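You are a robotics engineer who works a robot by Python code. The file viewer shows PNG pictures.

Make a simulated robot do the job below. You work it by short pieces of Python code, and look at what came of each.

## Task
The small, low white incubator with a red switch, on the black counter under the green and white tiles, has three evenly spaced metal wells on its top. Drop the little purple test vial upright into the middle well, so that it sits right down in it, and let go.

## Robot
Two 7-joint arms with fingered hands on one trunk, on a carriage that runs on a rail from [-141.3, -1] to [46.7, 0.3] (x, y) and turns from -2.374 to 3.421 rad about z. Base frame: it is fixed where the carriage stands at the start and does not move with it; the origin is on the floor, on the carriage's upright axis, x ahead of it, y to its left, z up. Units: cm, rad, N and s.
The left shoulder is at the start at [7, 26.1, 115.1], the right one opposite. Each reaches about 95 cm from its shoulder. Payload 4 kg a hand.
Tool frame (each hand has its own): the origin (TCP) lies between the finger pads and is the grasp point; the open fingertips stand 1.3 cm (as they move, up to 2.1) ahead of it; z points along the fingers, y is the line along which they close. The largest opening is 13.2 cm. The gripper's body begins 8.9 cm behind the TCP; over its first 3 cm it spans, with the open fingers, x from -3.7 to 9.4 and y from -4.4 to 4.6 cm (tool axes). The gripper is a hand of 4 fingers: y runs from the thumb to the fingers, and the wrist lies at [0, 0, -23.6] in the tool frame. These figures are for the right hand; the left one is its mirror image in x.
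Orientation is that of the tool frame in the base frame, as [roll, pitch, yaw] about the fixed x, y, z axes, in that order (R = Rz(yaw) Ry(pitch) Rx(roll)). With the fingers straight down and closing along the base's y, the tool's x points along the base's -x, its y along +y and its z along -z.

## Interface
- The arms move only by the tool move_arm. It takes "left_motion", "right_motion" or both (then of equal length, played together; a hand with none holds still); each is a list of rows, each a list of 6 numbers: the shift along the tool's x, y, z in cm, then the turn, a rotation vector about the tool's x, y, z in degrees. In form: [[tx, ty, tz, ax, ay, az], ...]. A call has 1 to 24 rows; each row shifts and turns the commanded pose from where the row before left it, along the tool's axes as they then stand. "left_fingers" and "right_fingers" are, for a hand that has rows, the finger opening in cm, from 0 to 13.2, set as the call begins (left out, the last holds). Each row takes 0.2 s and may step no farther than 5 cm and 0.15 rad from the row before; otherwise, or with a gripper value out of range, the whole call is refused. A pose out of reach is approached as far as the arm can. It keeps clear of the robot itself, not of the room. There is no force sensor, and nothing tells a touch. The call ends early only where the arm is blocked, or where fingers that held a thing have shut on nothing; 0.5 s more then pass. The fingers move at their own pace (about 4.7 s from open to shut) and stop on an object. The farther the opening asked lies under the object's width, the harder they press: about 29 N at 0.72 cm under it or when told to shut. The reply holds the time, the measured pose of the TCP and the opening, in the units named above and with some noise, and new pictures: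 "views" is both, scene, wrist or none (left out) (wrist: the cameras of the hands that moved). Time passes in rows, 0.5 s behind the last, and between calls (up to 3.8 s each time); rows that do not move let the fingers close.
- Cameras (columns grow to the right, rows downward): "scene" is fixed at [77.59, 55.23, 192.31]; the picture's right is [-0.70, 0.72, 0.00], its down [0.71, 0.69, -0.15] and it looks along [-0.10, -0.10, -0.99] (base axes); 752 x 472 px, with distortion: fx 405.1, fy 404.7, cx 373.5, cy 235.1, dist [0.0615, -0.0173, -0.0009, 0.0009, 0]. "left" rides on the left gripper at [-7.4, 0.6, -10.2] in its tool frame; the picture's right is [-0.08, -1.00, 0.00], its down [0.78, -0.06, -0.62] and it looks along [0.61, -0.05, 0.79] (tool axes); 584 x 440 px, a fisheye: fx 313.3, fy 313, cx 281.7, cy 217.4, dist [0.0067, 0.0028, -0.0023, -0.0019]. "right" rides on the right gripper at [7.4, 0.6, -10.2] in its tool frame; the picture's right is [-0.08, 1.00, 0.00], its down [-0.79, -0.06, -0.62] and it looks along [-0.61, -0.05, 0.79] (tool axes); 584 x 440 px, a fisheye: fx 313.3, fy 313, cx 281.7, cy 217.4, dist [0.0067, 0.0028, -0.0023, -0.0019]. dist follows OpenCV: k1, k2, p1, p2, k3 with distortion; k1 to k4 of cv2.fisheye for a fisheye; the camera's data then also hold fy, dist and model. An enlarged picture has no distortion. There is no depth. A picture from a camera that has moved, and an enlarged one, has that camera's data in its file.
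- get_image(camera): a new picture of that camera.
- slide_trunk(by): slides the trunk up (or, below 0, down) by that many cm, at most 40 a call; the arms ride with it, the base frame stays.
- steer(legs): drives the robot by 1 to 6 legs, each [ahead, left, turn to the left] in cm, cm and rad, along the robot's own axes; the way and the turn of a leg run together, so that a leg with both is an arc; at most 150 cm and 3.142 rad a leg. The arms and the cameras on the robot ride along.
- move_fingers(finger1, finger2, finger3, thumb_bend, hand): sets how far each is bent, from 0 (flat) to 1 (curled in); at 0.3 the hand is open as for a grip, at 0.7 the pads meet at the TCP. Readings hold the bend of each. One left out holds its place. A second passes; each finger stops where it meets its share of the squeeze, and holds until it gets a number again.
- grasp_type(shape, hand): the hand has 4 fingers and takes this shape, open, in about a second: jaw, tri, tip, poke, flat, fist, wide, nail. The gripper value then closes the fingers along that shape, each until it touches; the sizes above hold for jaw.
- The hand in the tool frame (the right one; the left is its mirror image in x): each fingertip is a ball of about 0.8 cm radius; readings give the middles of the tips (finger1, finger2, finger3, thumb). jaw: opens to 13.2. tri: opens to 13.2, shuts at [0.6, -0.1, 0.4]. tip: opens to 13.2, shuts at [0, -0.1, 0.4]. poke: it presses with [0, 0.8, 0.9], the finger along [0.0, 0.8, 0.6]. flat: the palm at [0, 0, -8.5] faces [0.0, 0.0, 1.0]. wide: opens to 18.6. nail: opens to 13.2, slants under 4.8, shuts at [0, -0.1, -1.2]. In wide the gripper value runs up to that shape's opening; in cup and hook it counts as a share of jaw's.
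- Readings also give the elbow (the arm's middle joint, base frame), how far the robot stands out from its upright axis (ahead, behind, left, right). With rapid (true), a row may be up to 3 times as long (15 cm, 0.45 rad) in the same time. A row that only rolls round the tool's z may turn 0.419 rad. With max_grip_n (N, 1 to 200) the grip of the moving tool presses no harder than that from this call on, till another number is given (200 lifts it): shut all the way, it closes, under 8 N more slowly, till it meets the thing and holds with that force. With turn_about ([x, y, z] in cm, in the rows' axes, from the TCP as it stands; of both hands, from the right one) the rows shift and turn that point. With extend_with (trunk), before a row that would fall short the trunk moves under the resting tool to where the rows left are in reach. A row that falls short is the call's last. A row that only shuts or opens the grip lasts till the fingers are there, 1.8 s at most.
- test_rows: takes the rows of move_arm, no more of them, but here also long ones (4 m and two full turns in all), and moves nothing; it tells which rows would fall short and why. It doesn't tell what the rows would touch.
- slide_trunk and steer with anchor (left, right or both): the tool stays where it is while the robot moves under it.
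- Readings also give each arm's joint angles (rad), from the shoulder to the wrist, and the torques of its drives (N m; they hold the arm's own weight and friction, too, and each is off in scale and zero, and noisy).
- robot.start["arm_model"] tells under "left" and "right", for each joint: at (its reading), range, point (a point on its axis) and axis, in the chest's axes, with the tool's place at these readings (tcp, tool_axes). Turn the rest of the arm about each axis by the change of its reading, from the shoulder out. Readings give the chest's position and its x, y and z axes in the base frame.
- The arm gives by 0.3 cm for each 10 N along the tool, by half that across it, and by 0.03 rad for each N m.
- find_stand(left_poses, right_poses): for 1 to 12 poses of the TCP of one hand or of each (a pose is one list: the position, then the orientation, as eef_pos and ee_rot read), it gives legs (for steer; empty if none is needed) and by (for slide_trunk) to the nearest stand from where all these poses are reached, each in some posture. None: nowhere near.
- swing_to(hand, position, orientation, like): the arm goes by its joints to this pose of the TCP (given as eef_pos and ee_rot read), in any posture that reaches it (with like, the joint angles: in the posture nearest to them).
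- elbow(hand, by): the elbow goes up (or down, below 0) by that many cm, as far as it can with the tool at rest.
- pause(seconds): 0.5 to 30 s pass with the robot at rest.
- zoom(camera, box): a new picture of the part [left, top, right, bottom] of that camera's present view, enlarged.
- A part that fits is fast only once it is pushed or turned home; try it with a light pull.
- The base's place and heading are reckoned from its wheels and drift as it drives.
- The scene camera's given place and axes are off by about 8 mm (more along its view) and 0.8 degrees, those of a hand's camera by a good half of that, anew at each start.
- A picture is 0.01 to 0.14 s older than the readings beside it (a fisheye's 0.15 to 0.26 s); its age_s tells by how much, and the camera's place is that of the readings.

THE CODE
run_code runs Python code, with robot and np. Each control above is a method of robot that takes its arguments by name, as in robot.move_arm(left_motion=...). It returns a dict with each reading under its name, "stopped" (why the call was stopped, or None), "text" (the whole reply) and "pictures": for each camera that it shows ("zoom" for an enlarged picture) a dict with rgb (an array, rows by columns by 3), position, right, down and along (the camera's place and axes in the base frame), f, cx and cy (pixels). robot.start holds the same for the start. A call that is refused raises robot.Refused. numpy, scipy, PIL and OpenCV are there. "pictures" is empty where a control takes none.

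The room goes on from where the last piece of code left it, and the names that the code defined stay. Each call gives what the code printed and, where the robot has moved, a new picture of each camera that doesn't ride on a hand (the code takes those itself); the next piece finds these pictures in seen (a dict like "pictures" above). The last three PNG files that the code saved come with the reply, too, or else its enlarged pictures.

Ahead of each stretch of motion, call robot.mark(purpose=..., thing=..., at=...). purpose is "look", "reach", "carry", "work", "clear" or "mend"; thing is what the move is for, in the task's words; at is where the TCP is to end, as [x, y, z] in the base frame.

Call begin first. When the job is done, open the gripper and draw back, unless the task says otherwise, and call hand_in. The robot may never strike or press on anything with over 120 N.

Request:
begin()

```text
The code runs in /workdir/runs/start0.
time_s: 0.0
left_eef_pos: [39.19, 43.22, 117.79]
left_ee_rot: [-3.141, 0.0, -3.141]
left_opening: 13.2
left_shape: jaw
left_bend: [0.3, 0.3, 0.3, 0.3]
left_fingertips: [[-2.3, 7.4, 0.53], [0.05, 7.39, 0.51], [2.36, 7.38, 0.61], [0.0, -7.57, 0.44]]
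left_joint angles: [2.609, 1.265, -2.063, 1.766, -1.176, 2.011, -1.058]
left_joint torques: [13.94, -10.82, 5.28, -3.11, 0.67, 0.02, -0.13]
left_elbow: [15.29, 60.56, 126.31]
right_eef_pos: [64.69, 6.34, 119.08]
right_ee_rot: [3.14, 0.0, -3.141]
right_opening: 13.17
right_shape: jaw
right_bend: [0.3, 0.3, 0.3, 0.3]
right_fingertips: [[2.31, 7.41, 0.52], [0.0, 7.39, 0.5], [-2.31, 7.42, 0.49], [0.07, -7.57, 0.31]]
right_joint angles: [1.951, -0.349, -1.164, 0.469, 1.499, -2.011, -0.695]
right_joint torques: [19.83, 5.2, 3.29, 1.74, -0.72, -0.06, 0.19]
right_elbow: [38.15, -10.47, 128.75]
trunk travel left (down, up): [-62.8, 31.2]
robot x, y, heading: [-0.08, 0.1, -0.004]
stands out: [69.7, 162.4, 68.1, 33.5]
chest position: [0.03, 0.13, 115.1]
chest axes: [[1.0, 0.0, 0.0], [0.0, 1.0, 0.0], [0.0, 0.0, 1.0]]
at 0 s; pictures: scene
```

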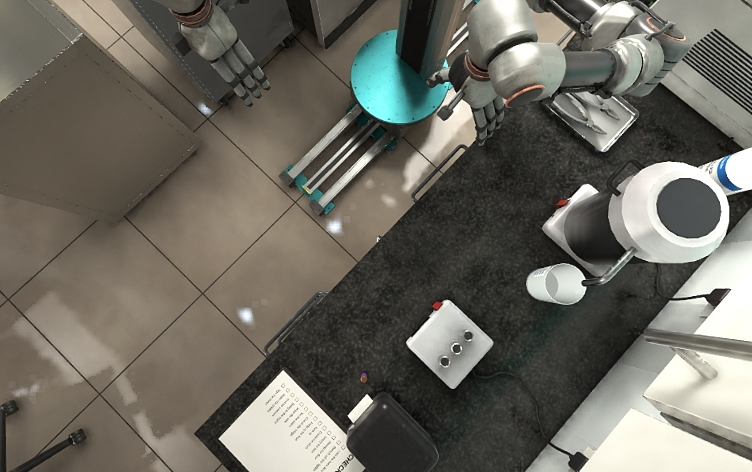

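```python
from PIL import Image
import cv2, json
print({k:(v if k not in('pictures','text') else None) for k,v in robot.start.items()})
def sv(p,name): Image.fromarray(np.asarray(p['rgb']).astype(np.uint8)).save(name)
def meta(p): return {k:v for k,v in p.items() if k!='rgb'}
z1=robot.zoom(camera='scene',box=[330,280,510,420])['pictures']['zoom']; sv(z1,'z1.png'); print(meta(z1),np.shape(z1['rgb']))
z2=robot.zoom(camera='scene',box=[334,355,394,400])['pictures']['zoom']; sv(z2,'z2.png'); print(meta(z2))
l=robot.get_image(camera='left')['pictures']['left']; sv(l,'l.png'); print(meta(l))
```

```text
{'stopped': None, 'text': None, 'time_s': 0.0, 'left_eef_pos': [39.19, 43.22, 117.79], 'left_ee_rot': [-3.141, 0.0, -3.141], 'left_opening': 13.2, 'left_shape': 'jaw', 'left_bend': [0.3, 0.3, 0.3, 0.3], 'left_fingertips': [[-2.3, 7.4, 0.53], [0.05, 7.39, 0.51], [2.36, 7.38, 0.61], [0.0, -7.57, 0.44]], 'left_joint angles': [2.609, 1.265, -2.063, 1.766, -1.176, 2.011, -1.058], 'left_joint torques': [13.94, -10.82, 5.28, -3.11, 0.67, 0.02, -0.13], 'left_elbow': [15.29, 60.56, 126.31], 'right_eef_pos': [64.69, 6.34, 119.08], 'right_ee_rot': [3.14, 0.0, -3.141], 'right_opening': 13.17, 'right_shape': 'jaw', 'right_bend': [0.3, 0.3, 0.3, 0.3], 'right_fingertips': [[2.31, 7.41, 0.52], [0.0, 7.39, 0.5], [-2.31, 7.42, 0.49], [0.07, -7.57, 0.31]], 'right_joint angles': [1.951, -0.349, -1.164, 0.469, 1.499, -2.011, -0.695], 'right_joint torques': [19.83, 5.2, 3.29, 1.74, -0.72, -0.06, 0.19], 'right_elbow': [38.15, -10.47, 128.75], 'trunk travel left (down, up)': [-62.8, 31.2], 'robot x, y, heading': [-0.08, 0.1, -0.004], 'stands out': [69.7, 162.4, 68.1, 33.5], 'chest position': [0.03, 0.13, 115.1], 'chest axes': [[1.0, 0.0, 0.0], [0.0, 1.0, 0.0], [0.0, 0.0, 1.0]], 'pictures': None, 'arm_model':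 {'left': {'at': [2.60857, 1.26589, -2.06228, 1.76558, -1.17653, 2.00992, -1.05749], 'range': [[-1.15192, 2.96706], [-0.40143, 2.56563], [-2.56563, 2.56563], [0.03491, 2.51327], [-2.86234, 2.86234], [-2.00713, 2.00713], [-3.00197, 3.00197]], 'point': [[7.0, 18.79, 0.0], [7.0, 26.1, 0.0], [8.71, 36.76, 2.89], [15.3, 60.81, 11.15], [24.61, 58.88, 16.74], [39.15, 43.26, 26.29], [39.15, 43.26, 20.79]], 'axis': [[0.0, -1.0, 0.0], [-0.8613, 0.0, 0.5082], [-0.1526, -0.9538, -0.2586], [0.5305, 0.1417, -0.8357], [-0.7885, 0.4444, -0.4252], [0.491, 0.8712, -0.0001], [0.0, 0.0001, 1.0]], 'slides': [False, False, False, False, False, False, False], 'tcp': [39.15, 43.26, 2.66], 'tool_axes': [[-1.0, -0.0001, 0.0], [-0.0001, 1.0, -0.0001], [0.0, -0.0001, -1.0]]}, 'right': {'at': [1.95163, -0.34994, -1.16396, 0.46932, 1.49889, -2.00992, -0.69377], 'range': [[-1.15192, 2.96706], [-0.40143, 2.56563], [-2.56563, 2.56563], [0.03491, 2.51327], [-2.86234, 2.86234], [-2.00713, 2.00713], [-3.00197, 3.00197]], 'point': [[7.0, -18.79, 0.0], [7.0, -26.1, 0.0], [16.75, -22.27, 3.9], [38.12, -10.63, 13.8], [46.7, -5.2, 18.08], [64.69, 6.3, 27.62], [64.69, 6.3, 22.12]], 'axis': [[0.0, -1.0, 0.0], [0.3717, 0.0, -0.9283], [0.8721, 0.3428, 0.3492], [-0.2155, -0.3717, 0.903], [0.579, 0.696, 0.4247], [0.7688, -0.6395, -0.0002], [-0.0006, -0.0003, -1.0]], 'slides': [False, False, False, False, False, False, False], 'tcp': [64.68, 6.29, 3.99], 'tool_axes': [[-1.0, 0.0, 0.0006], [0.0, 1.0, -0.0003], [-0.0006, -0.0003, -1.0]]}}}
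{'position': array([ 77.59,  55.23, 192.31]), 'right': array([-0.696,  0.718,  0.   ]), 'down': array([ 0.7103,  0.6886, -0.146 ]), 'along': array([-0.1048, -0.1016, -0.9893]), 'f': 1380.2, 'cx': 219.2, 'cy': -152.2, 'age_s': 0.104} (472, 752, 3)
{'position': array([ 77.59,  55.23, 192.31]), 'right': array([-0.696,  0.718,  0.   ]), 'down': array([ 0.7103,  0.6886, -0.146 ]), 'along': array([-0.1048, -0.1016, -0.9893]), 'f': 4318.2, 'cx': 477.0, 'cy': -1273.4, 'age_s': 0.104}
{'position': array([ 46.56,  43.64, 127.95]), 'right': array([ 7.820e-02, -9.969e-01,  5.000e-04]), 'down': array([-0.7849, -0.0612,  0.6166]), 'along': array([-0.6147, -0.0487, -0.7873]), 'f': 313.3, 'cx': 281.7, 'cy': 217.4, 'fy': 313.0, 'dist': array([ 0.0067,  0.0028, -0.0023, -0.0019]), 'model': 'fisheye', 'age_s': 0.188}
at 0 s; pictures: z1.png, z2.png, l.png
```

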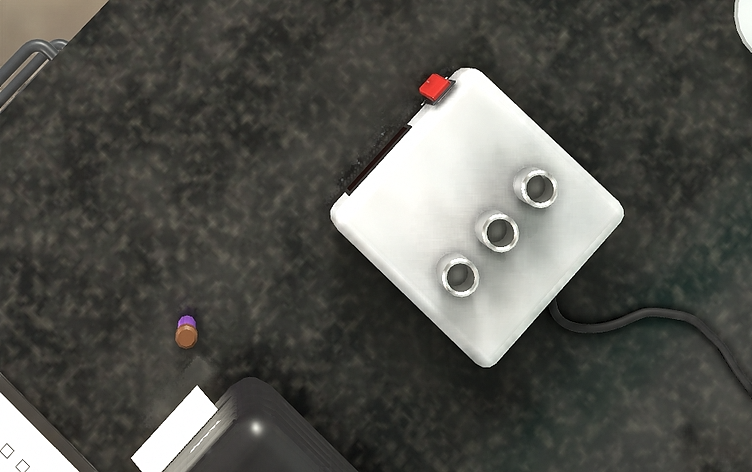

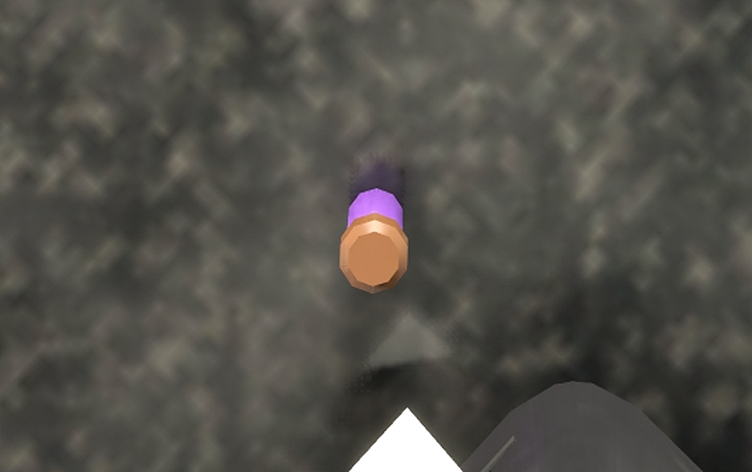

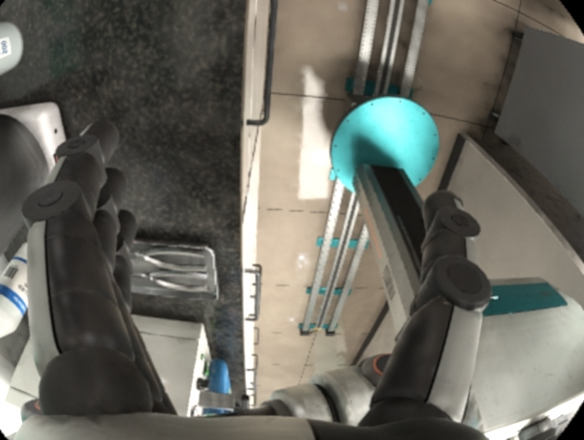

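```python
s0=robot.get_image(camera='scene')['pictures']['scene']; print(meta(s0))
Image.fromarray(s0['rgb']).resize((1504,944),Image.LANCZOS).save('s0.png')
r=robot.get_image(camera='right')['pictures']['right']; print(meta(r))
Image.fromarray(r['rgb']).resize((1168,880),Image.LANCZOS).save('r.png')
Image.fromarray(l['rgb']).resize((1168,880),Image.LANCZOS).save('l.png')
```

```text
{'position': array([ 77.59,  55.23, 192.31]), 'right': array([-0.696,  0.718,  0.   ]), 'down': array([ 0.7103,  0.6886, -0.146 ]), 'along': array([-0.1048, -0.1016, -0.9893]), 'f': 405.1, 'cx': 373.5, 'cy': 235.1, 'fy': 404.7, 'dist': array([ 0.0615, -0.0173, -0.0009,  0.0009,  0.    ]), 'model': 'radial', 'age_s': 0.104}
{'position': array([ 57.3 ,   6.78, 129.21]), 'right': array([ 0.0756,  0.9971, -0.    ]), 'down': array([ 0.7856, -0.0596,  0.6158]), 'along': array([ 0.6141, -0.0465, -0.7879]), 'f': 313.3, 'cx': 281.7, 'cy': 217.4, 'fy': 313.0, 'dist': array([ 0.0067,  0.0028, -0.0023, -0.0019]), 'model': 'fisheye', 'age_s': 0.189}
at 0 s; pictures: s0.png, r.png, l.png
```

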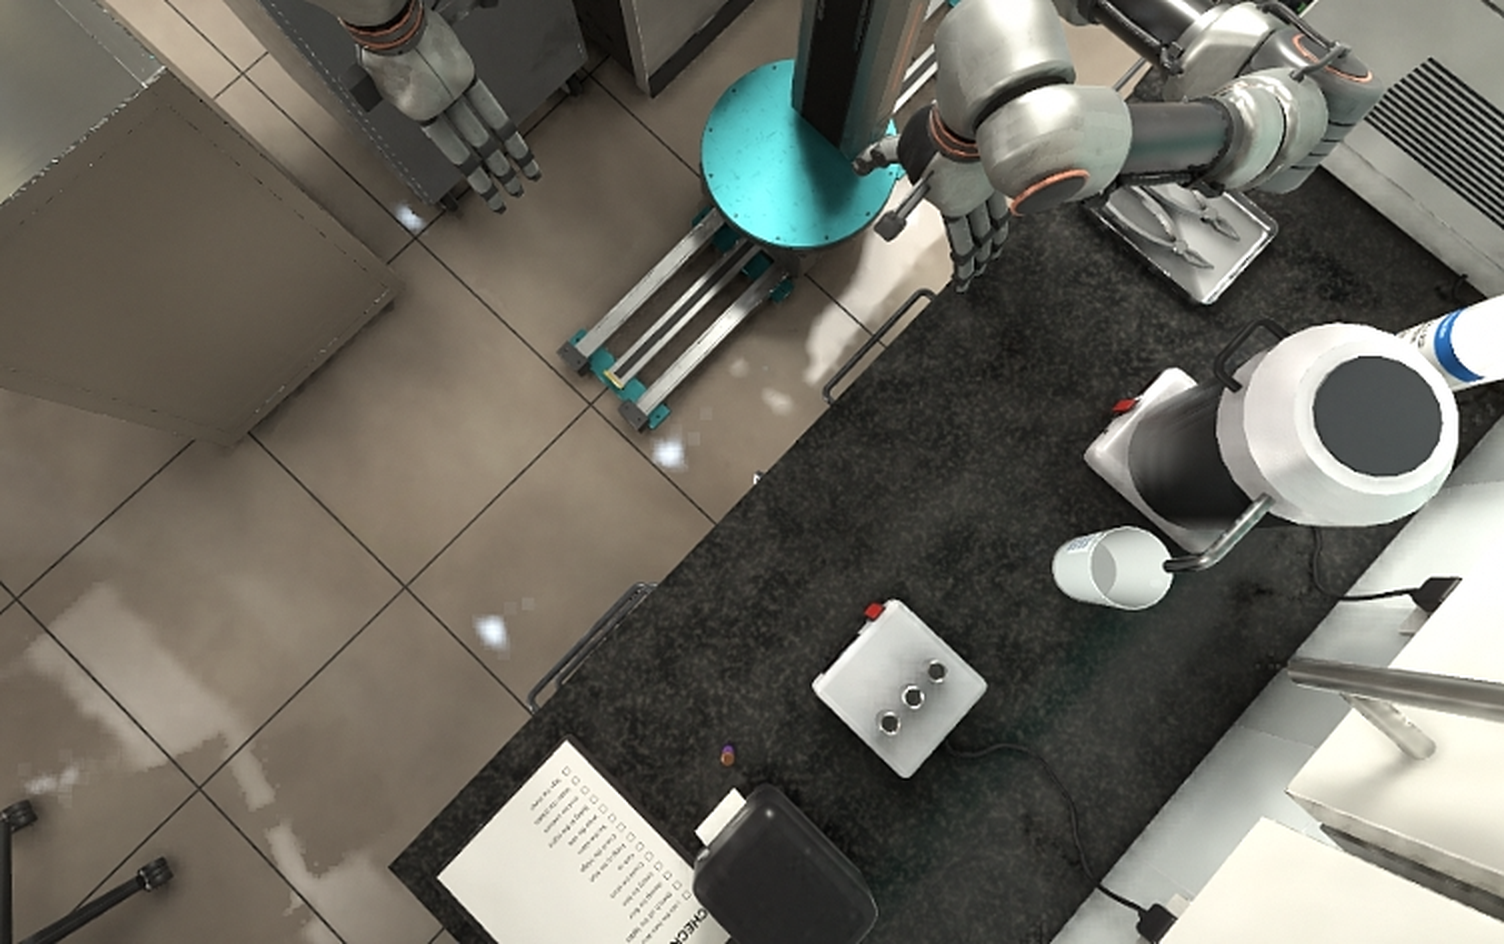

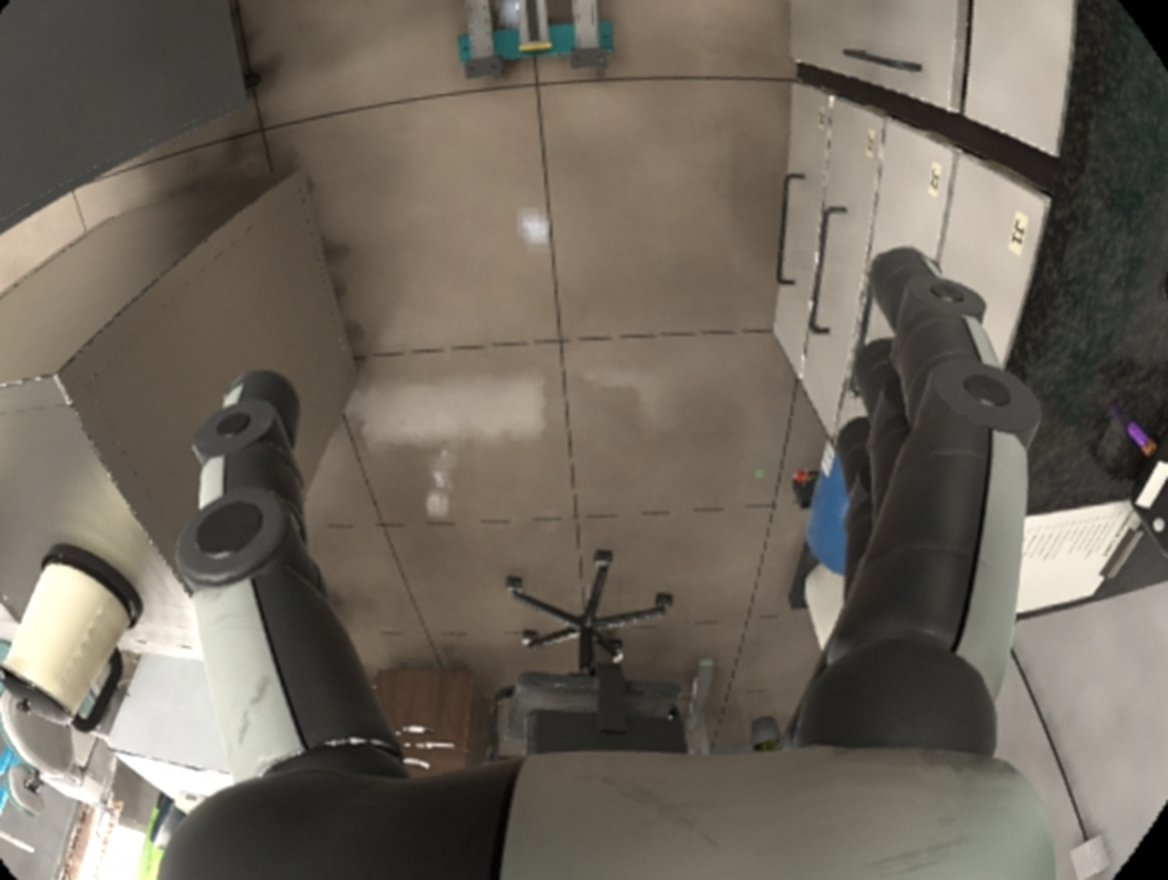

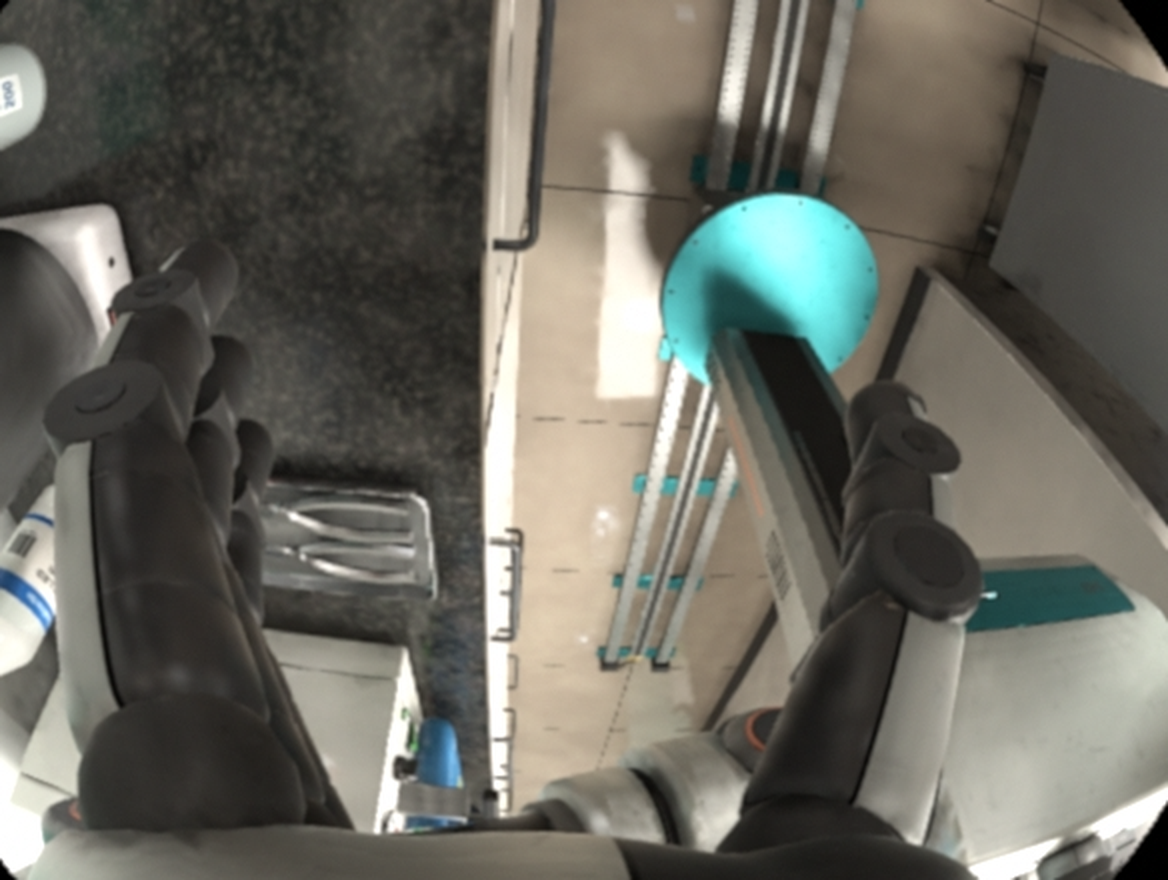

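```python
def ray(p,u,v):
    R=np.array([p['right'],p['down'],p['along']]).T
    fy=p.get('fy',p['f'])
    K=np.array([[p['f'],0,p['cx']],[0,fy,p['cy']],[0,0,1.]])
    pt=np.array([[[u,v]]],float)
    m=p.get('model')
    if m=='fisheye':
        x=(u-p['cx'])/p['f'];y=(v-p['cy'])/fy; td=np.hypot(x,y); t=td; k=p['dist']
        for _ in range(30): t=td/(1+k[0]*t**2+k[1]*t**4+k[2]*t**6+k[3]*t**8)
        d=np.array([np.sin(t)*x/td,np.sin(t)*y/td,np.cos(t)])
    elif m=='radial':
        x,y=cv2.undistortPoints(pt,K,np.array(p['dist']))[0,0]; d=np.array([x,y,1])
    else: d=np.array([(u-p['cx'])/p['f'],(v-p['cy'])/fy,1])
    d=R@d
    return np.array(p['position'],float),d/np.linalg.norm(d)
def proj(p,X):
    R=np.array([p['right'],p['down'],p['along']])
    c=R@(np.array(X,float)-p['position']); fy=p.get('fy',p['f']); m=p.get('model')
    if m=='fisheye':
        rr=np.hypot(c[0],c[1]); t=np.arctan2(rr,c[2]);k=p['dist']; td=t*(1+k[0]*t**2+k[1]*t**4+k[2]*t**6+k[3]*t**8)
        x,y=td*c[0]/rr,td*c[1]/rr
    else:
        x,y=c[0]/c[2],c[1]/c[2]
        if m=='radial':
            k1,k2,p1,p2,k3=p['dist'];r2=x*x+y*y;s=1+k1*r2+k2*r2*r2+k3*r2**3
            x,y=x*s+2*p1*x*y+p2*(r2+2*x*x),y*s+p1*(r2+2*y*y)+2*p2*x*y
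    return np.array([p['f']*x+p['cx'],fy*y+p['cy']])
def onz(p,u,v,z):
    o,d=ray(p,u,v); return o+d*(z-o[2])/d[2]
def tri(*rays):
    A=np.zeros((3,3));b=np.zeros(3)
    for o,d in rays:
        M=np.eye(3)-np.outer(d,d);A+=M;b+=M@o
    X=np.linalg.solve(A,b)
    return X,[np.linalg.norm(np.cross(X-o,d)) for o,d in rays]
np.set_printoptions(precision=3,suppress=True)
rz=robot.zoom(camera='right',box=[536,195,584,265])['pictures']['zoom']; sv(rz,'rz.png'); print(meta(rz),rz['rgb'].shape)
z3=robot.zoom(camera='scene',box=[426,325,486,372])['pictures']['zoom']; sv(z3,'z3.png'); print(meta(z3))
print(tri(ray(r,1148/2,449/2),ray(z2,374,258)))
print(tri(ray(r,1130/2,426/2),ray(z2,376,213)))
```

```text
{'position': array([ 57.3 ,   6.78, 129.21]), 'right': array([ 0.076,  0.997, -0.   ]), 'down': array([ 0.786, -0.06 ,  0.616]), 'along': array([ 0.614, -0.046, -0.788]), 'f': 1462.1, 'cx': -1530.8, 'cy': 203.0, 'age_s': 0.189} (584, 584, 3)
{'position': array([ 77.59,  55.23, 192.31]), 'right': array([-0.696,  0.718,  0.   ]), 'down': array([ 0.71 ,  0.689, -0.146]), 'along': array([-0.105, -0.102, -0.989]), 'f': 4084.8, 'cx': -449.4, 'cy': -901.1, 'age_s': 0.104}
(array([92.821, 67.425, 92.837]), [np.float64(0.4574427095142279), np.float64(0.4574427095142363)])
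(array([92.589, 67.246, 89.121]), [np.float64(0.5377168721283331), np.float64(0.5377168721283198)])
at 0 s; pictures: rz.png, z3.png
```

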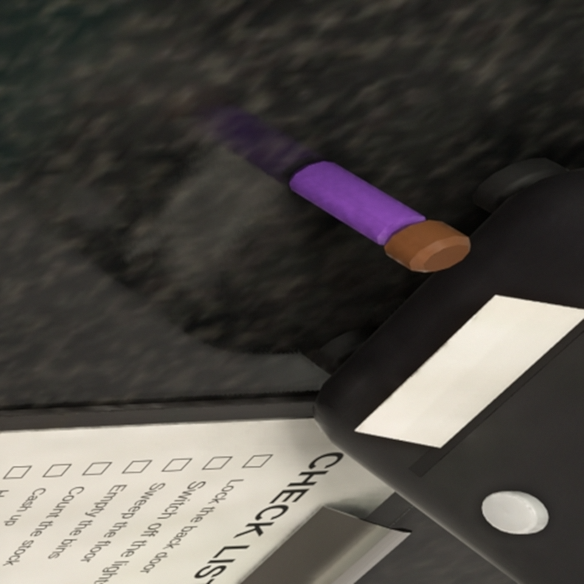

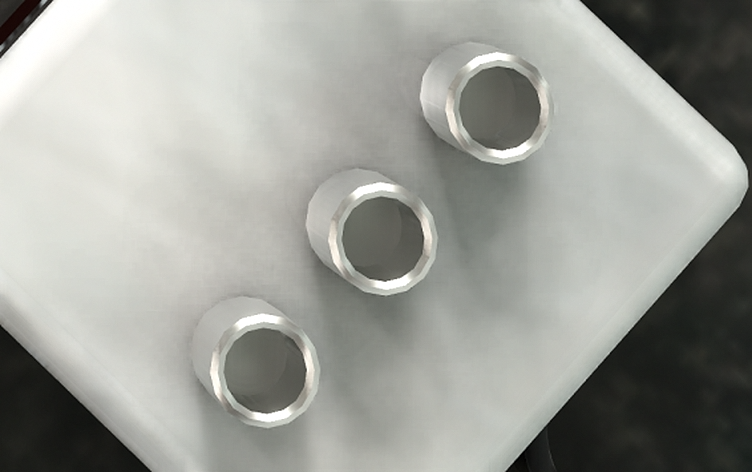

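```python
top,e=tri(ray(rz,446,252),ray(z2,374,258));print(top,e)
bot,e=tri(ray(rz,313,179),ray(z2,376,215));print(bot,e)
print('cap dia',68/4318*(np.dot(top-z2['position'],z2['along'])),'body',55/4318*np.dot(bot-z2['position'],z2['along']))
for z in (93,95,97,99):
    w=onz(z3,383,238,z); D=np.dot(w-z3['position'],z3['along'])
    print(z,w,'inner',83/4085*D,'outer',110/4085*D, onz(z3,500,108,z),onz(z3,265,370,z))
    for h in (1.5,2,2.5,3): print('   ',h,proj(z3,w-[0,0,h]))
for nm,(u,v),z in [('inc',(467,66),93),('inc',(329,213),93),('inc',(486,369),93),('inc',(626,212),93),('switch',(433,87),91),('label',(198,386),92),('label',(131,458),92),('printer',(250,378),96)]:
    print(nm,onz(z1,u,v,z))
for nm,(u,v),z in [('edge',(195,433),88),('edge',(480,143),88),('printer',(438,460),98),('printer',(347,440),98),('beaker',(566,284),100),('dist',(688,207),125),('spout',(585,283),103),('wall',(525,472),88),('wall',(680,290),88),('bar',(645,335),130),('cab',(643,395),140)]:
    print(nm,onz(s0,u,v,z))
rz2=robot.zoom(camera='right',box=[480,0,584,330])['pictures']['zoom']; sv(rz2,'rz2.png')
z4=robot.zoom(camera='scene',box=[300,360,480,472])['pictures']['zoom']; sv(z4,'z4.png')
z5=robot.zoom(camera='scene',box=[480,230,752,472])['pictures']['zoom']; sv(z5,'z5.png')
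```

```text
[92.63  67.426 93.297] [np.float64(0.5884073669070639), np.float64(0.5884073669070569)]
[92.628 67.242 89.286] [np.float64(0.5023259771018619), np.float64(0.5023259771018587)]
cap dia 1.4982443728277783 body 1.2625913334347885
93 [72.909 78.055 93.   ] inner 1.9590626718878719 outer 2.596348119369469 [68.767 78.028 93.   ] [77.063 78.096 93.   ]
    1.5 [370.33  230.038]
    2 [366.209 227.382]
    2.5 [362.129 224.753]
    3 [358.09 222.15]
95 [73.003 77.596 95.   ] inner 1.9196091894210936 outer 2.5440603715219314 [68.945 77.569 95.   ] [77.073 77.636 95.   ]
    1.5 [370.074 229.873]
    2 [365.872 227.165]
    2.5 [361.712 224.484]
    3 [357.595 221.83 ]
97 [73.097 77.136 97.   ] inner 1.8801557069543153 outer 2.491772623674394 [69.123 77.11  97.   ] [77.084 77.175 97.   ]
    1.5 [369.809 229.702]
    2 [365.521 226.939]
    2.5 [361.278 224.204]
    3 [357.08  221.498]
99 [73.191 76.676 99.   ] inner 1.8407022244875373 outer 2.4394848758268566 [69.3   76.651 99.   ] [77.094 76.715 99.   ]
    1.5 [369.532 229.523]
    2 [365.156 226.703]
    2.5 [360.826 223.913]
    3 [356.543 221.152]
inc [66.067 68.588 93.   ]
inc [80.273 68.536 93.   ]
inc [80.337 83.492 93.   ]
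inc [65.753 83.417 93.   ]
switch [68.652 68.107 91.   ]
label [95.123 70.176 92.   ]
label [101.739  70.17   92.   ]
printer [91.642 71.716 96.   ]
edge [130.401  47.187  88.   ]
edge [28.883 47.616 88.   ]
printer [92.998 89.36  98.   ]
printer [103.805  72.636  98.   ]
beaker [ 45.862  84.288 100.   ]
dist [ 31.134  82.215 125.   ]
spout [ 43.933  86.059 103.   ]
wall [ 82.217 109.105  88.   ]
wall [ 23.62 108.65  88.  ]
bar [ 54.002  87.636 130.   ]
cab [ 63.518  86.58  140.   ]
at 0 s; pictures: rz2.png, z4.png, z5.png
```

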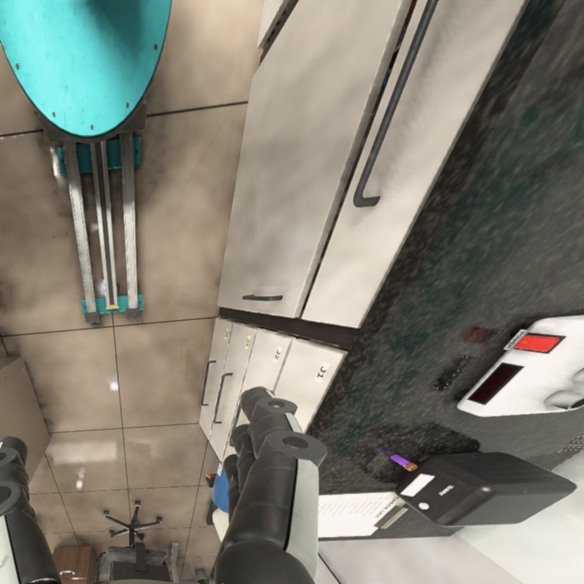

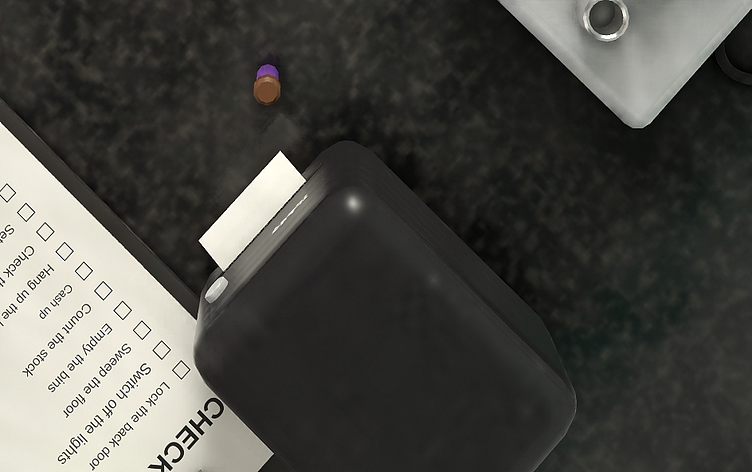

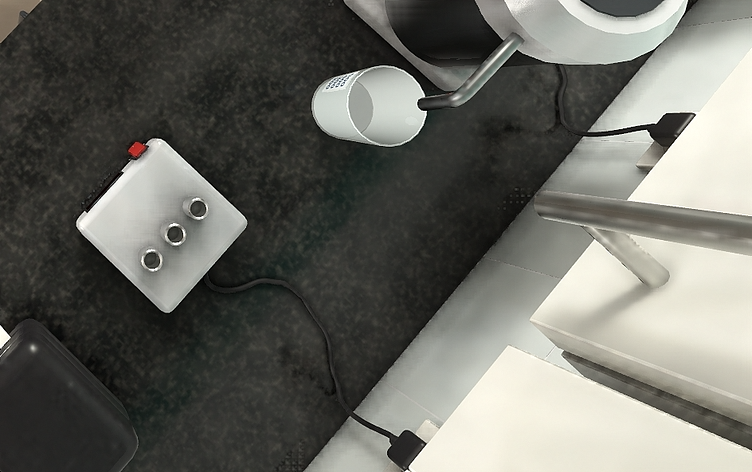

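```python
lz=robot.zoom(camera='left',box=[0,20,90,380])['pictures']['zoom']; Image.fromarray(lz['rgb']).resize((1168,1168),Image.LANCZOS).save('lz.png'); print(meta(lz),lz['rgb'].shape)
Image.fromarray(rz2['rgb'][284:584,284:584]).resize((1200,1200),Image.LANCZOS).save('rz2.png'); print(meta(rz2))
z6=robot.zoom(camera='scene',box=[510,130,752,320])['pictures']['zoom']; sv(z6,'z6.png')
```

```text
{'position': array([ 46.56,  43.64, 127.95]), 'right': array([ 0.078, -0.997,  0.001]), 'down': array([-0.785, -0.061,  0.617]), 'along': array([-0.615, -0.049, -0.787]), 'f': 299.5, 'cx': 633.8, 'cy': 332.5, 'age_s': 0.188} (584, 584, 3)
{'position': array([ 57.3 ,   6.78, 129.21]), 'right': array([ 0.076,  0.997, -0.   ]), 'down': array([ 0.786, -0.06 ,  0.616]), 'along': array([ 0.614, -0.046, -0.788]), 'f': 214.8, 'cx': 123.2, 'cy': 460.4, 'age_s': 0.189}
at 0 s; pictures: lz.png, rz2.png, z6.png
```

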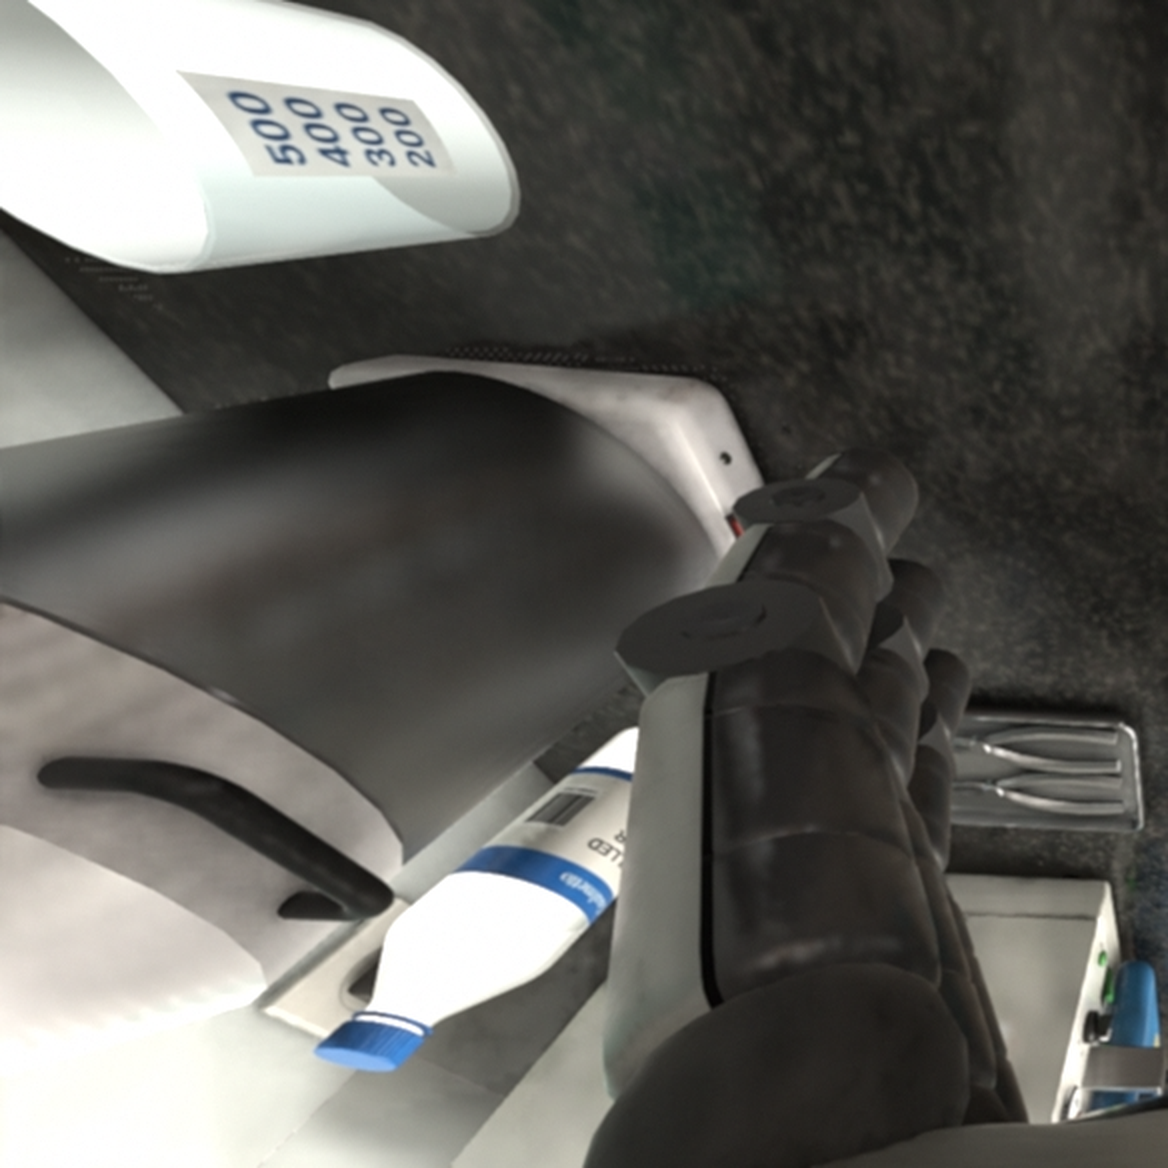

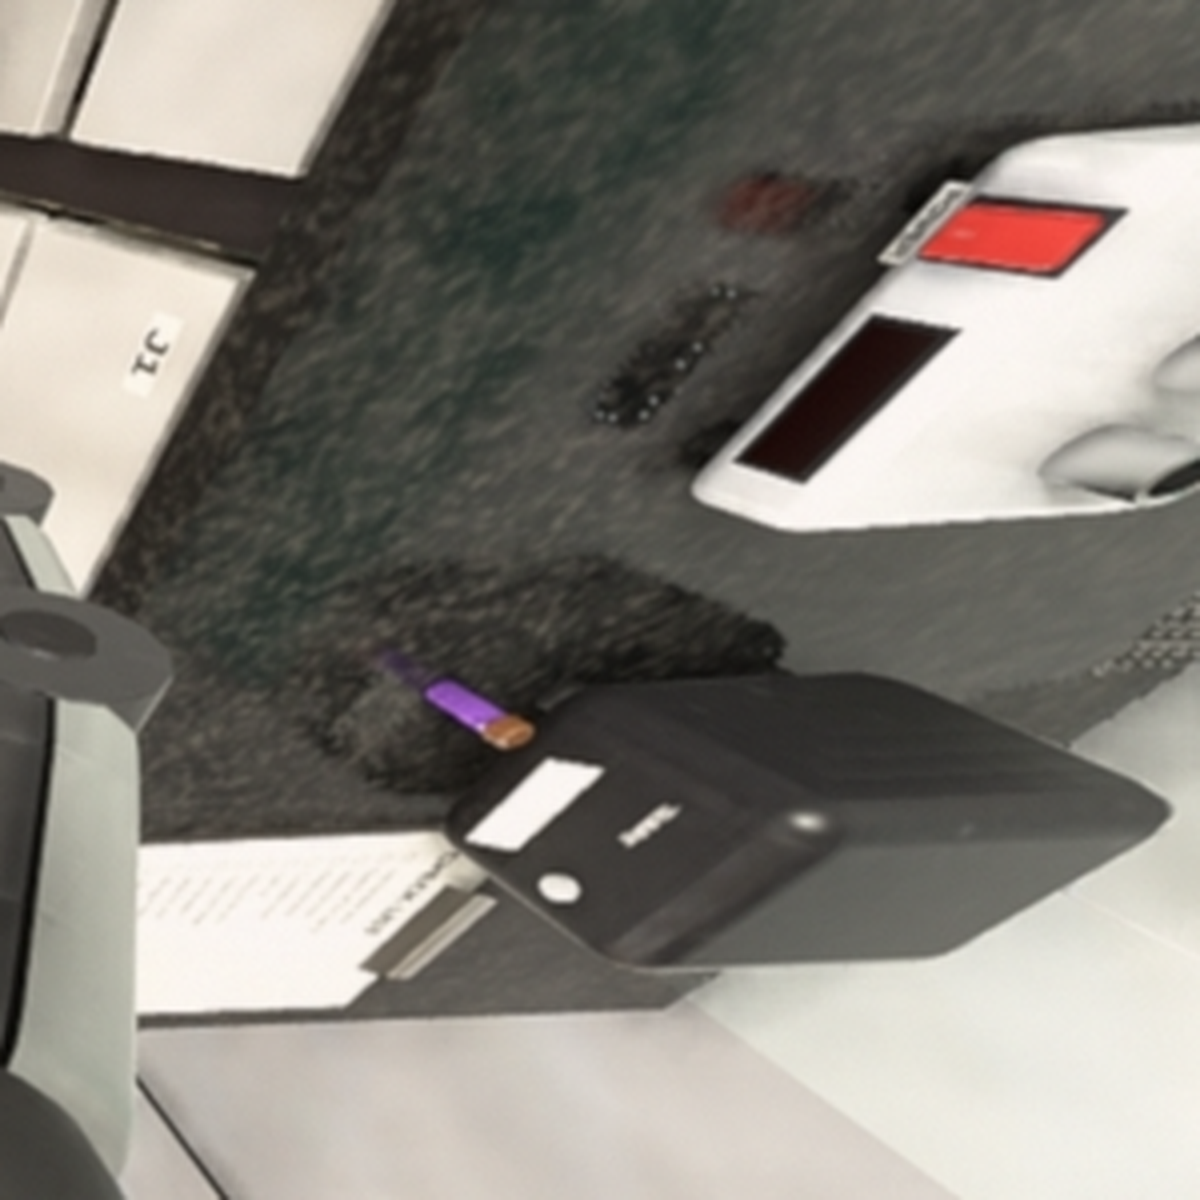

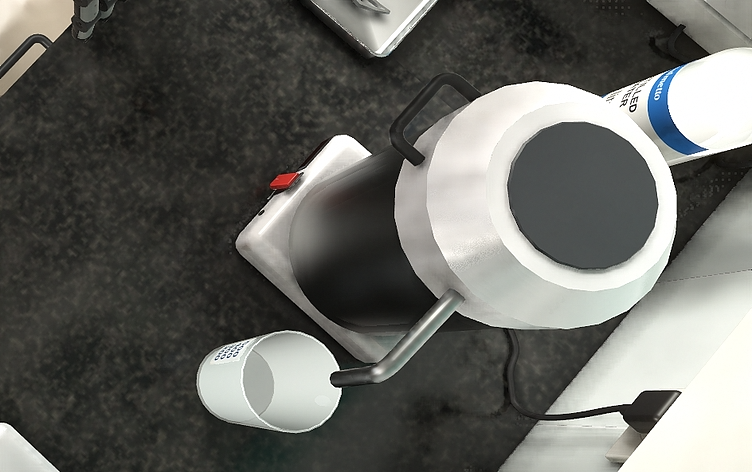

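```python
q=lambda u,v:ray(rz2,284+u/4-.5,284+v/4-.5)
print('handle',tri(ray(lz,45/2,773/2),ray(z6,419,160)),tri(ray(lz,200/2,787/2),ray(z6,394,132)),tri(ray(lz,378/2,900/2),ray(z6,447,77)))
print('printer top corner',tri(q(808,820),ray(z4,352,203)))
print('label',tri(q(548,758),ray(z4,280,151)),tri(q(467,840),ray(z4,199,239)))
print('inc corner',tri(q(800,528),ray(z1,333,213)))
print('well base',tri(q(1095,462),ray(z3,246,351)))
print('switch',tri(q(1085,240),ray(z1,441,93)))
from scipy.spatial.transform import Rotation as Rot
def Rtool(phi,al):
    phi,al=np.radians([phi,al]); h=np.array([np.cos(phi),np.sin(phi),0])
    z=h*np.sin(al)+np.array([0,0,-np.cos(al)]); y=np.array([-h[1],h[0],0]); return np.array([np.cross(y,z),y,z]).T
def rpy(R): return Rot.from_matrix(R).as_euler('xyz').tolist()
for phi,al in [(60,50),(45,50),(75,50)]:
    R=Rtool(phi,al)
    o=robot.find_stand(left_poses=[[92.6,67.4,93]+rpy(R),[73,77,98]+rpy(R),[92.6,67.4,104]+rpy(R)])
    print(phi,al,o['text'])
R0=Rot.from_euler('xyz',robot.start['left_ee_rot']).as_matrix();p0=np.array(robot.start['left_eef_pos'])
R=Rtool(60,50)
row=list(R0.T@(np.array([92.6-30,67.4,98])-p0))+list(np.degrees(Rot.from_matrix(R0.T@R).as_rotvec()))
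print(robot.test_rows(left_motion=[[float(x) for x in row]]))
```

```text
handle (array([ 32.176,  74.924, 117.177]), [np.float64(0.12713192597046086), np.float64(0.12713192597045977)]) (array([ 31.524,  72.224, 116.844]), [np.float64(0.19237870639364762), np.float64(0.1923787063936419)]) (array([ 25.389,  72.411, 116.773]), [np.float64(0.05327121345308758), np.float64(0.05327121345307635)])
printer top corner (array([ 92.511,  73.537, 100.131]), [np.float64(0.5126787863031141), np.float64(0.5126787863031145)])
label (array([94.4  , 70.147, 93.294]), [np.float64(0.5771733841122236), np.float64(0.5771733841122154)]) (array([100.835,  70.16 ,  93.428]), [np.float64(0.5375291900499621), np.float64(0.5375291900499701)])
inc corner (array([79.597, 68.701, 94.467]), [np.float64(0.47406396186955824), np.float64(0.47406396186955224)])
well base (array([76.801, 77.122, 94.999]), [np.float64(0.2783378563718447), np.float64(0.2783378563718128)])
switch (array([68.334, 68.51 , 94.228]), [np.float64(0.5287929407354595), np.float64(0.5287929407354628)])
60 50 legs: [[29.31, 0.21, 0.0]]
by: 0.0
45 50 legs: [[23.03, 0.16, 0.0]]
by: 0.0
75 50 legs: [[29.31, 0.21, 0.0]]
by: 0.0
{'stopped': None, 'text': 'every row is in reach\nleft fingertips at the last pose, as now bent (base frame): [[57.1, 72.8, 99.4], [56.3, 71.5, 97.7], [55.6, 70.2, 95.9], [69.3, 63.9, 97.7]]', 'every row is in reach': '', 'left fingertips at the last pose, as now bent (base frame)': [[57.1, 72.8, 99.4], [56.3, 71.5, 97.7], [55.6, 70.2, 95.9], [69.3, 63.9, 97.7]], 'pictures': {}}
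at 0 s; pictures: scene
```

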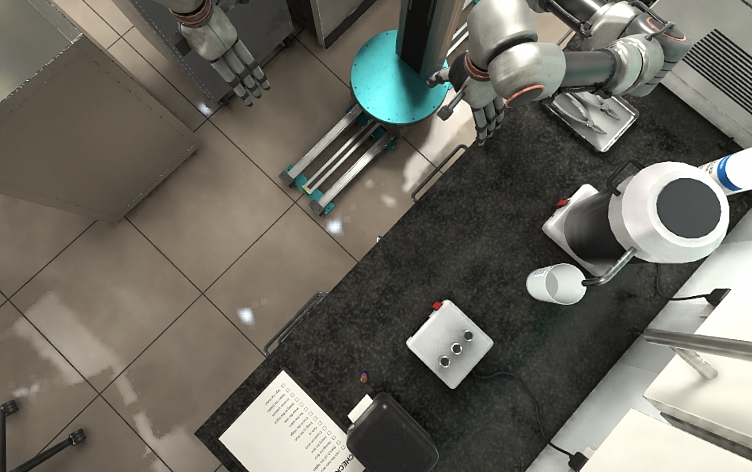

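```python
def pose(o): return np.array(o['left_eef_pos'],float),Rot.from_euler('xyz',o['left_ee_rot']).as_matrix()
def zoom_at(cam,uv,h):
    W,H=(752,472) if cam=='scene' else (584,440)
    b=[max(0,int(uv[0]-h)),max(0,int(uv[1]-h)),min(W,int(uv[0]+h)),min(H,int(uv[1]+h))]
    return robot.zoom(camera=cam,box=b)['pictures']['zoom']
def draw_ball(img,p,X,rad,col=(0,255,0),s=1):
    d=X-p['position'];L=np.linalg.norm(d);d/=L;a=np.cross(d,[0.3,0.5,0.1]);a/=np.linalg.norm(a);b=np.cross(d,a)
    rr=L*np.tan(np.arcsin(rad/L))
    pts=np.array([(proj(p,X+rr*(a*np.cos(t)+b*np.sin(t)))+.5)*s-.5 for t in np.linspace(0,2*np.pi,60)])
    cv2.polylines(img,[np.round(pts).astype(np.int32)],True,col,1,cv2.LINE_AA)
o=robot.get_image(camera='left'); print([k for k in o])
p0,R0=pose(robot.start); tips0=np.array(robot.start['left_fingertips'])
cal=[]
for i,h in((3,45),(1,75)):
    X=p0+R0@tips0[i]; zz=zoom_at('left',proj(l,X),h); cal.append(zz)
    im=np.clip(255*(zz['rgb']/255.)**0.6,0,255).astype(np.uint8).copy()
    for t in tips0:
        if (t[1]>0)==(i<3): draw_ball(im,zz,p0+R0@t,0.8)
    Image.fromarray(im).save(f'c{i}.png'); print(meta(zz))
```

```text
['stopped', 'text', 'taken', 'pictures']
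{'position': array([ 46.56,  43.64, 127.95]), 'right': array([ 0.078, -0.997,  0.001]), 'down': array([-0.785, -0.061,  0.617]), 'along': array([-0.615, -0.049, -0.787]), 'f': 1509.4, 'cx': -576.1, 'cy': 328.5, 'age_s': 0.188}
{'position': array([ 46.56,  43.64, 127.95]), 'right': array([ 0.078, -0.997,  0.001]), 'down': array([-0.785, -0.061,  0.617]), 'along': array([-0.615, -0.049, -0.787]), 'f': 813.4, 'cx': 834.9, 'cy': 385.4, 'age_s': 0.188}
at 0 s; pictures: c3.png, c1.png
```

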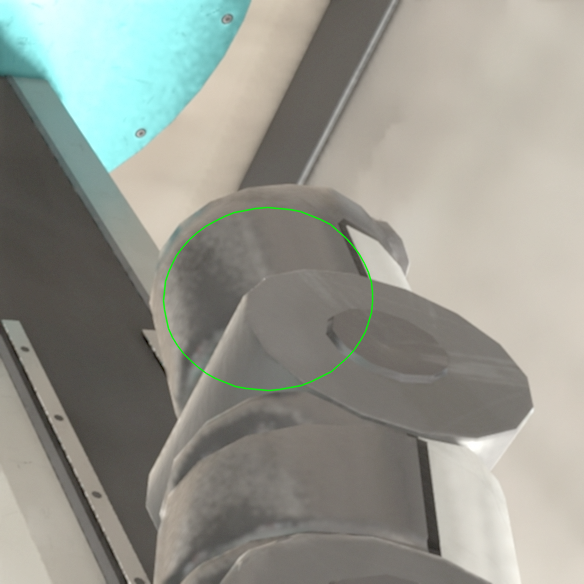

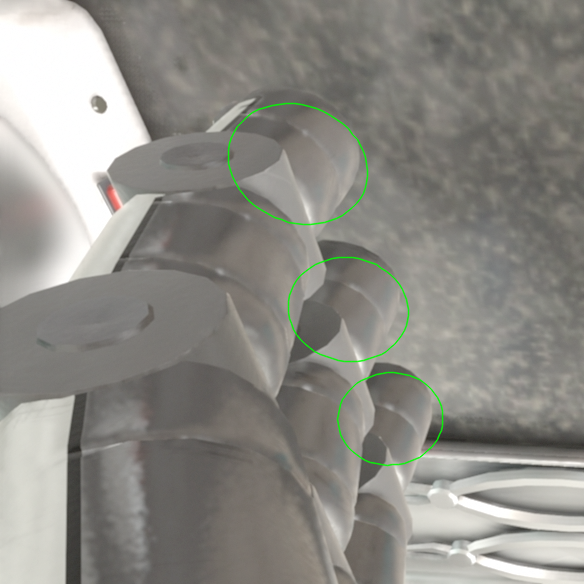

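```python
robot.mark(purpose='reach',thing='little purple test vial',at=[92.0,66.9,93.2])
o=robot.steer(legs=[[17,2.2,-0.25]]); print(o['text'])
if not o['stopped']:
    o=robot.grasp_type(shape='tip',hand='left'); print(o['text'])
cur=o
```

```text
time_s: 2.1
left_eef_pos: [65.53, 32.51, 117.8]
left_ee_rot: [-3.141, -0.001, 2.895]
left_opening: 13.2
left_shape: jaw
left_bend: [0.3, 0.3, 0.3, 0.3]
left_fingertips: [[-2.3, 7.4, 0.53], [0.05, 7.39, 0.51], [2.36, 7.38, 0.61], [0.0, -7.57, 0.44]]
left_joint angles: [2.609, 1.265, -2.063, 1.765, -1.176, 2.011, -1.058]
left_joint torques: [14.09, -10.62, 5.32, -2.94, 0.62, -0.05, -0.1]
left_elbow: [46.84, 55.13, 126.5]
right_eef_pos: [81.22, -9.56, 119.11]
right_ee_rot: [3.141, 0.0, 2.894]
right_opening: 13.17
right_shape: jaw
right_bend: [0.3, 0.3, 0.3, 0.3]
right_fingertips: [[2.31, 7.41, 0.52], [0.0, 7.39, 0.5], [-2.31, 7.42, 0.49], [0.07, -7.57, 0.31]]
right_joint angles: [1.951, -0.351, -1.164, 0.469, 1.499, -2.011, -0.695]
right_joint torques: [19.99, 5.3, 3.37, 1.68, -0.77, -0.03, 0.17]
right_elbow: [51.58, -19.39, 129.19]
trunk travel left (down, up): [-62.8, 31.2]
robot x, y, heading: [17.47, 0.25, -0.249]
stands out: [69.6, 176.7, 68.2, 57.2]
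chest position: [16.99, 0.18, 115.17]
chest axes: [[0.9693, -0.2459, 0.001], [0.2459, 0.9693, -0.0002], [-0.0009, 0.0005, 1.0]]
time_s: 3.0
left_eef_pos: [65.7, 32.45, 117.78]
left_ee_rot: [-3.141, -0.001, 2.895]
left_opening: 13.21
left_shape: tip
left_bend: [0.02, 0.3, 0.02, 0.28]
left_fingertips: [[-2.35, 10.09, -0.95], [0.05, 7.39, 0.51], [2.33, 10.08, -0.99], [0.0, -7.57, 0.44]]
left_joint angles: [2.609, 1.265, -2.063, 1.766, -1.176, 2.011, -1.058]
left_joint torques: [13.85, -10.99, 5.26, -3.24, 0.67, 0.02, -0.13]
left_elbow: [46.84, 55.13, 126.5]
right_eef_pos: [81.37, -9.7, 119.14]
right_ee_rot: [3.141, 0.0, 2.894]
right_opening: 13.17
right_shape: jaw
right_bend: [0.3, 0.3, 0.3, 0.3]
right_fingertips: [[2.31, 7.41, 0.52], [0.0, 7.39, 0.5], [-2.31, 7.42, 0.49], [0.07, -7.57, 0.31]]
right_joint angles: [1.951, -0.349, -1.164, 0.469, 1.499, -2.011, -0.695]
right_joint torques: [19.77, 5.06, 3.3, 1.78, -0.74, -0.07, 0.16]
right_elbow: [51.58, -19.39, 129.19]
trunk travel left (down, up): [-62.8, 31.2]
robot x, y, heading: [17.48, 0.25, -0.249]
stands out: [69.7, 176.7, 68.1, 57.2]
chest position: [17.11, 0.12, 115.16]
chest axes: [[0.9693, -0.246, -0.0002], [0.246, 0.9693, -0.0001], [0.0002, 0.0, 1.0]]
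at 3 s; pictures: scene
```

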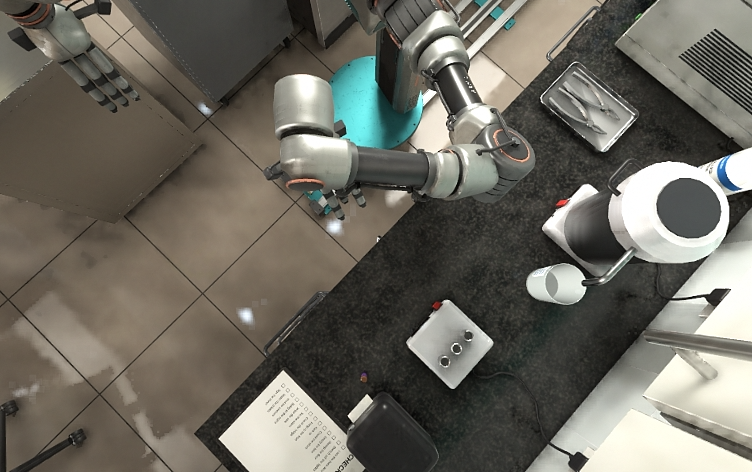

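```python
def rows_from(ps,Rs):
    rows=[]
    for i in range(1,len(ps)):
        rows.append([float(x) for x in list(Rs[i-1].T@(ps[i]-ps[i-1]))+list(np.degrees(Rot.from_matrix(Rs[i-1].T@Rs[i]).as_rotvec()))])
    return rows
def ease(n):
    v=np.sin(np.pi*(np.arange(n)+.5)/n)**0.7; return np.r_[0,np.cumsum(v)/v.sum()]
def line(p0,R0,p1,R1,n,via=None):
    s=ease(n); rv=Rot.from_matrix(R0.T@R1).as_rotvec(); p1=np.array(p1,float)
    via=(p0+p1)/2 if via is None else np.array(via,float)
    ps=[(1-t)**2*p0+2*t*(1-t)*via+t*t*p1 for t in s]
    return rows_from(ps,[R0@Rot.from_rotvec(rv*t).as_matrix() for t in s])
def show(o):
    for k in o:
        if k.startswith('left_') or k in('stopped','time_s','chest position'): print(k,o[k])
Rg=Rtool(40,55)
p,R=pose(cur)
pre=[88.8,64.0,100.0]
rows=line(p,R,pre,Rg,18,via=[79,52,112])
t=robot.test_rows(left_motion=rows); print(t['text'])
if t['text'].startswith('every row'):
    robot.mark(purpose='reach',thing='little purple test vial',at=pre)
    cur=robot.move_arm(left_motion=rows,left_fingers=3.8,views='wrist'); show(cur)
    A=robot.get_image(camera='left')['pictures']['left']; oA=cur
    Image.fromarray(A['rgb']).resize((1168,880),Image.LANCZOS).save('A.png'); print(meta(A))
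```

```text
every row is in reach
left fingertips at the last pose, as now bent (base frame): [[82.8, 72.0, 102.5], [84.4, 69.9, 99.7], [80.7, 70.4, 98.7], [94.0, 58.4, 99.8]]
stopped None
time_s 6.8
left_eef_pos [88.99, 64.04, 99.91]
left_ee_rot [3.136, 0.959, -2.453]
left_opening 3.86
left_shape tip
left_bend [0.01, 0.59, 0.04, 0.59]
left_fingertips [[-2.24, 10.33, -1.34], [0.0, 2.7, 0.53], [2.29, 9.91, -0.91], [0.06, -2.89, 0.4]]
left_joint angles [2.26, 1.602, -2.154, 1.543, -2.389, 1.101, -0.525]
left_joint torques [13.13, -10.97, 7.02, -0.71, -0.15, -0.22, -0.14]
left_elbow [41.61, 59.37, 114.68]
chest position [17.1, 0.13, 115.17]
{'position': array([ 85.48,  61.79, 111.78]), 'right': array([ 0.672, -0.738,  0.061]), 'down': array([-0.695, -0.658, -0.29 ]), 'along': array([ 0.254,  0.152, -0.955]), 'f': 313.3, 'cx': 281.7, 'cy': 217.4, 'fy': 313.0, 'dist': array([ 0.007,  0.003, -0.002, -0.002]), 'model': 'fisheye', 'age_s': 0.183}
at 7 s; pictures: scene, A.png
```

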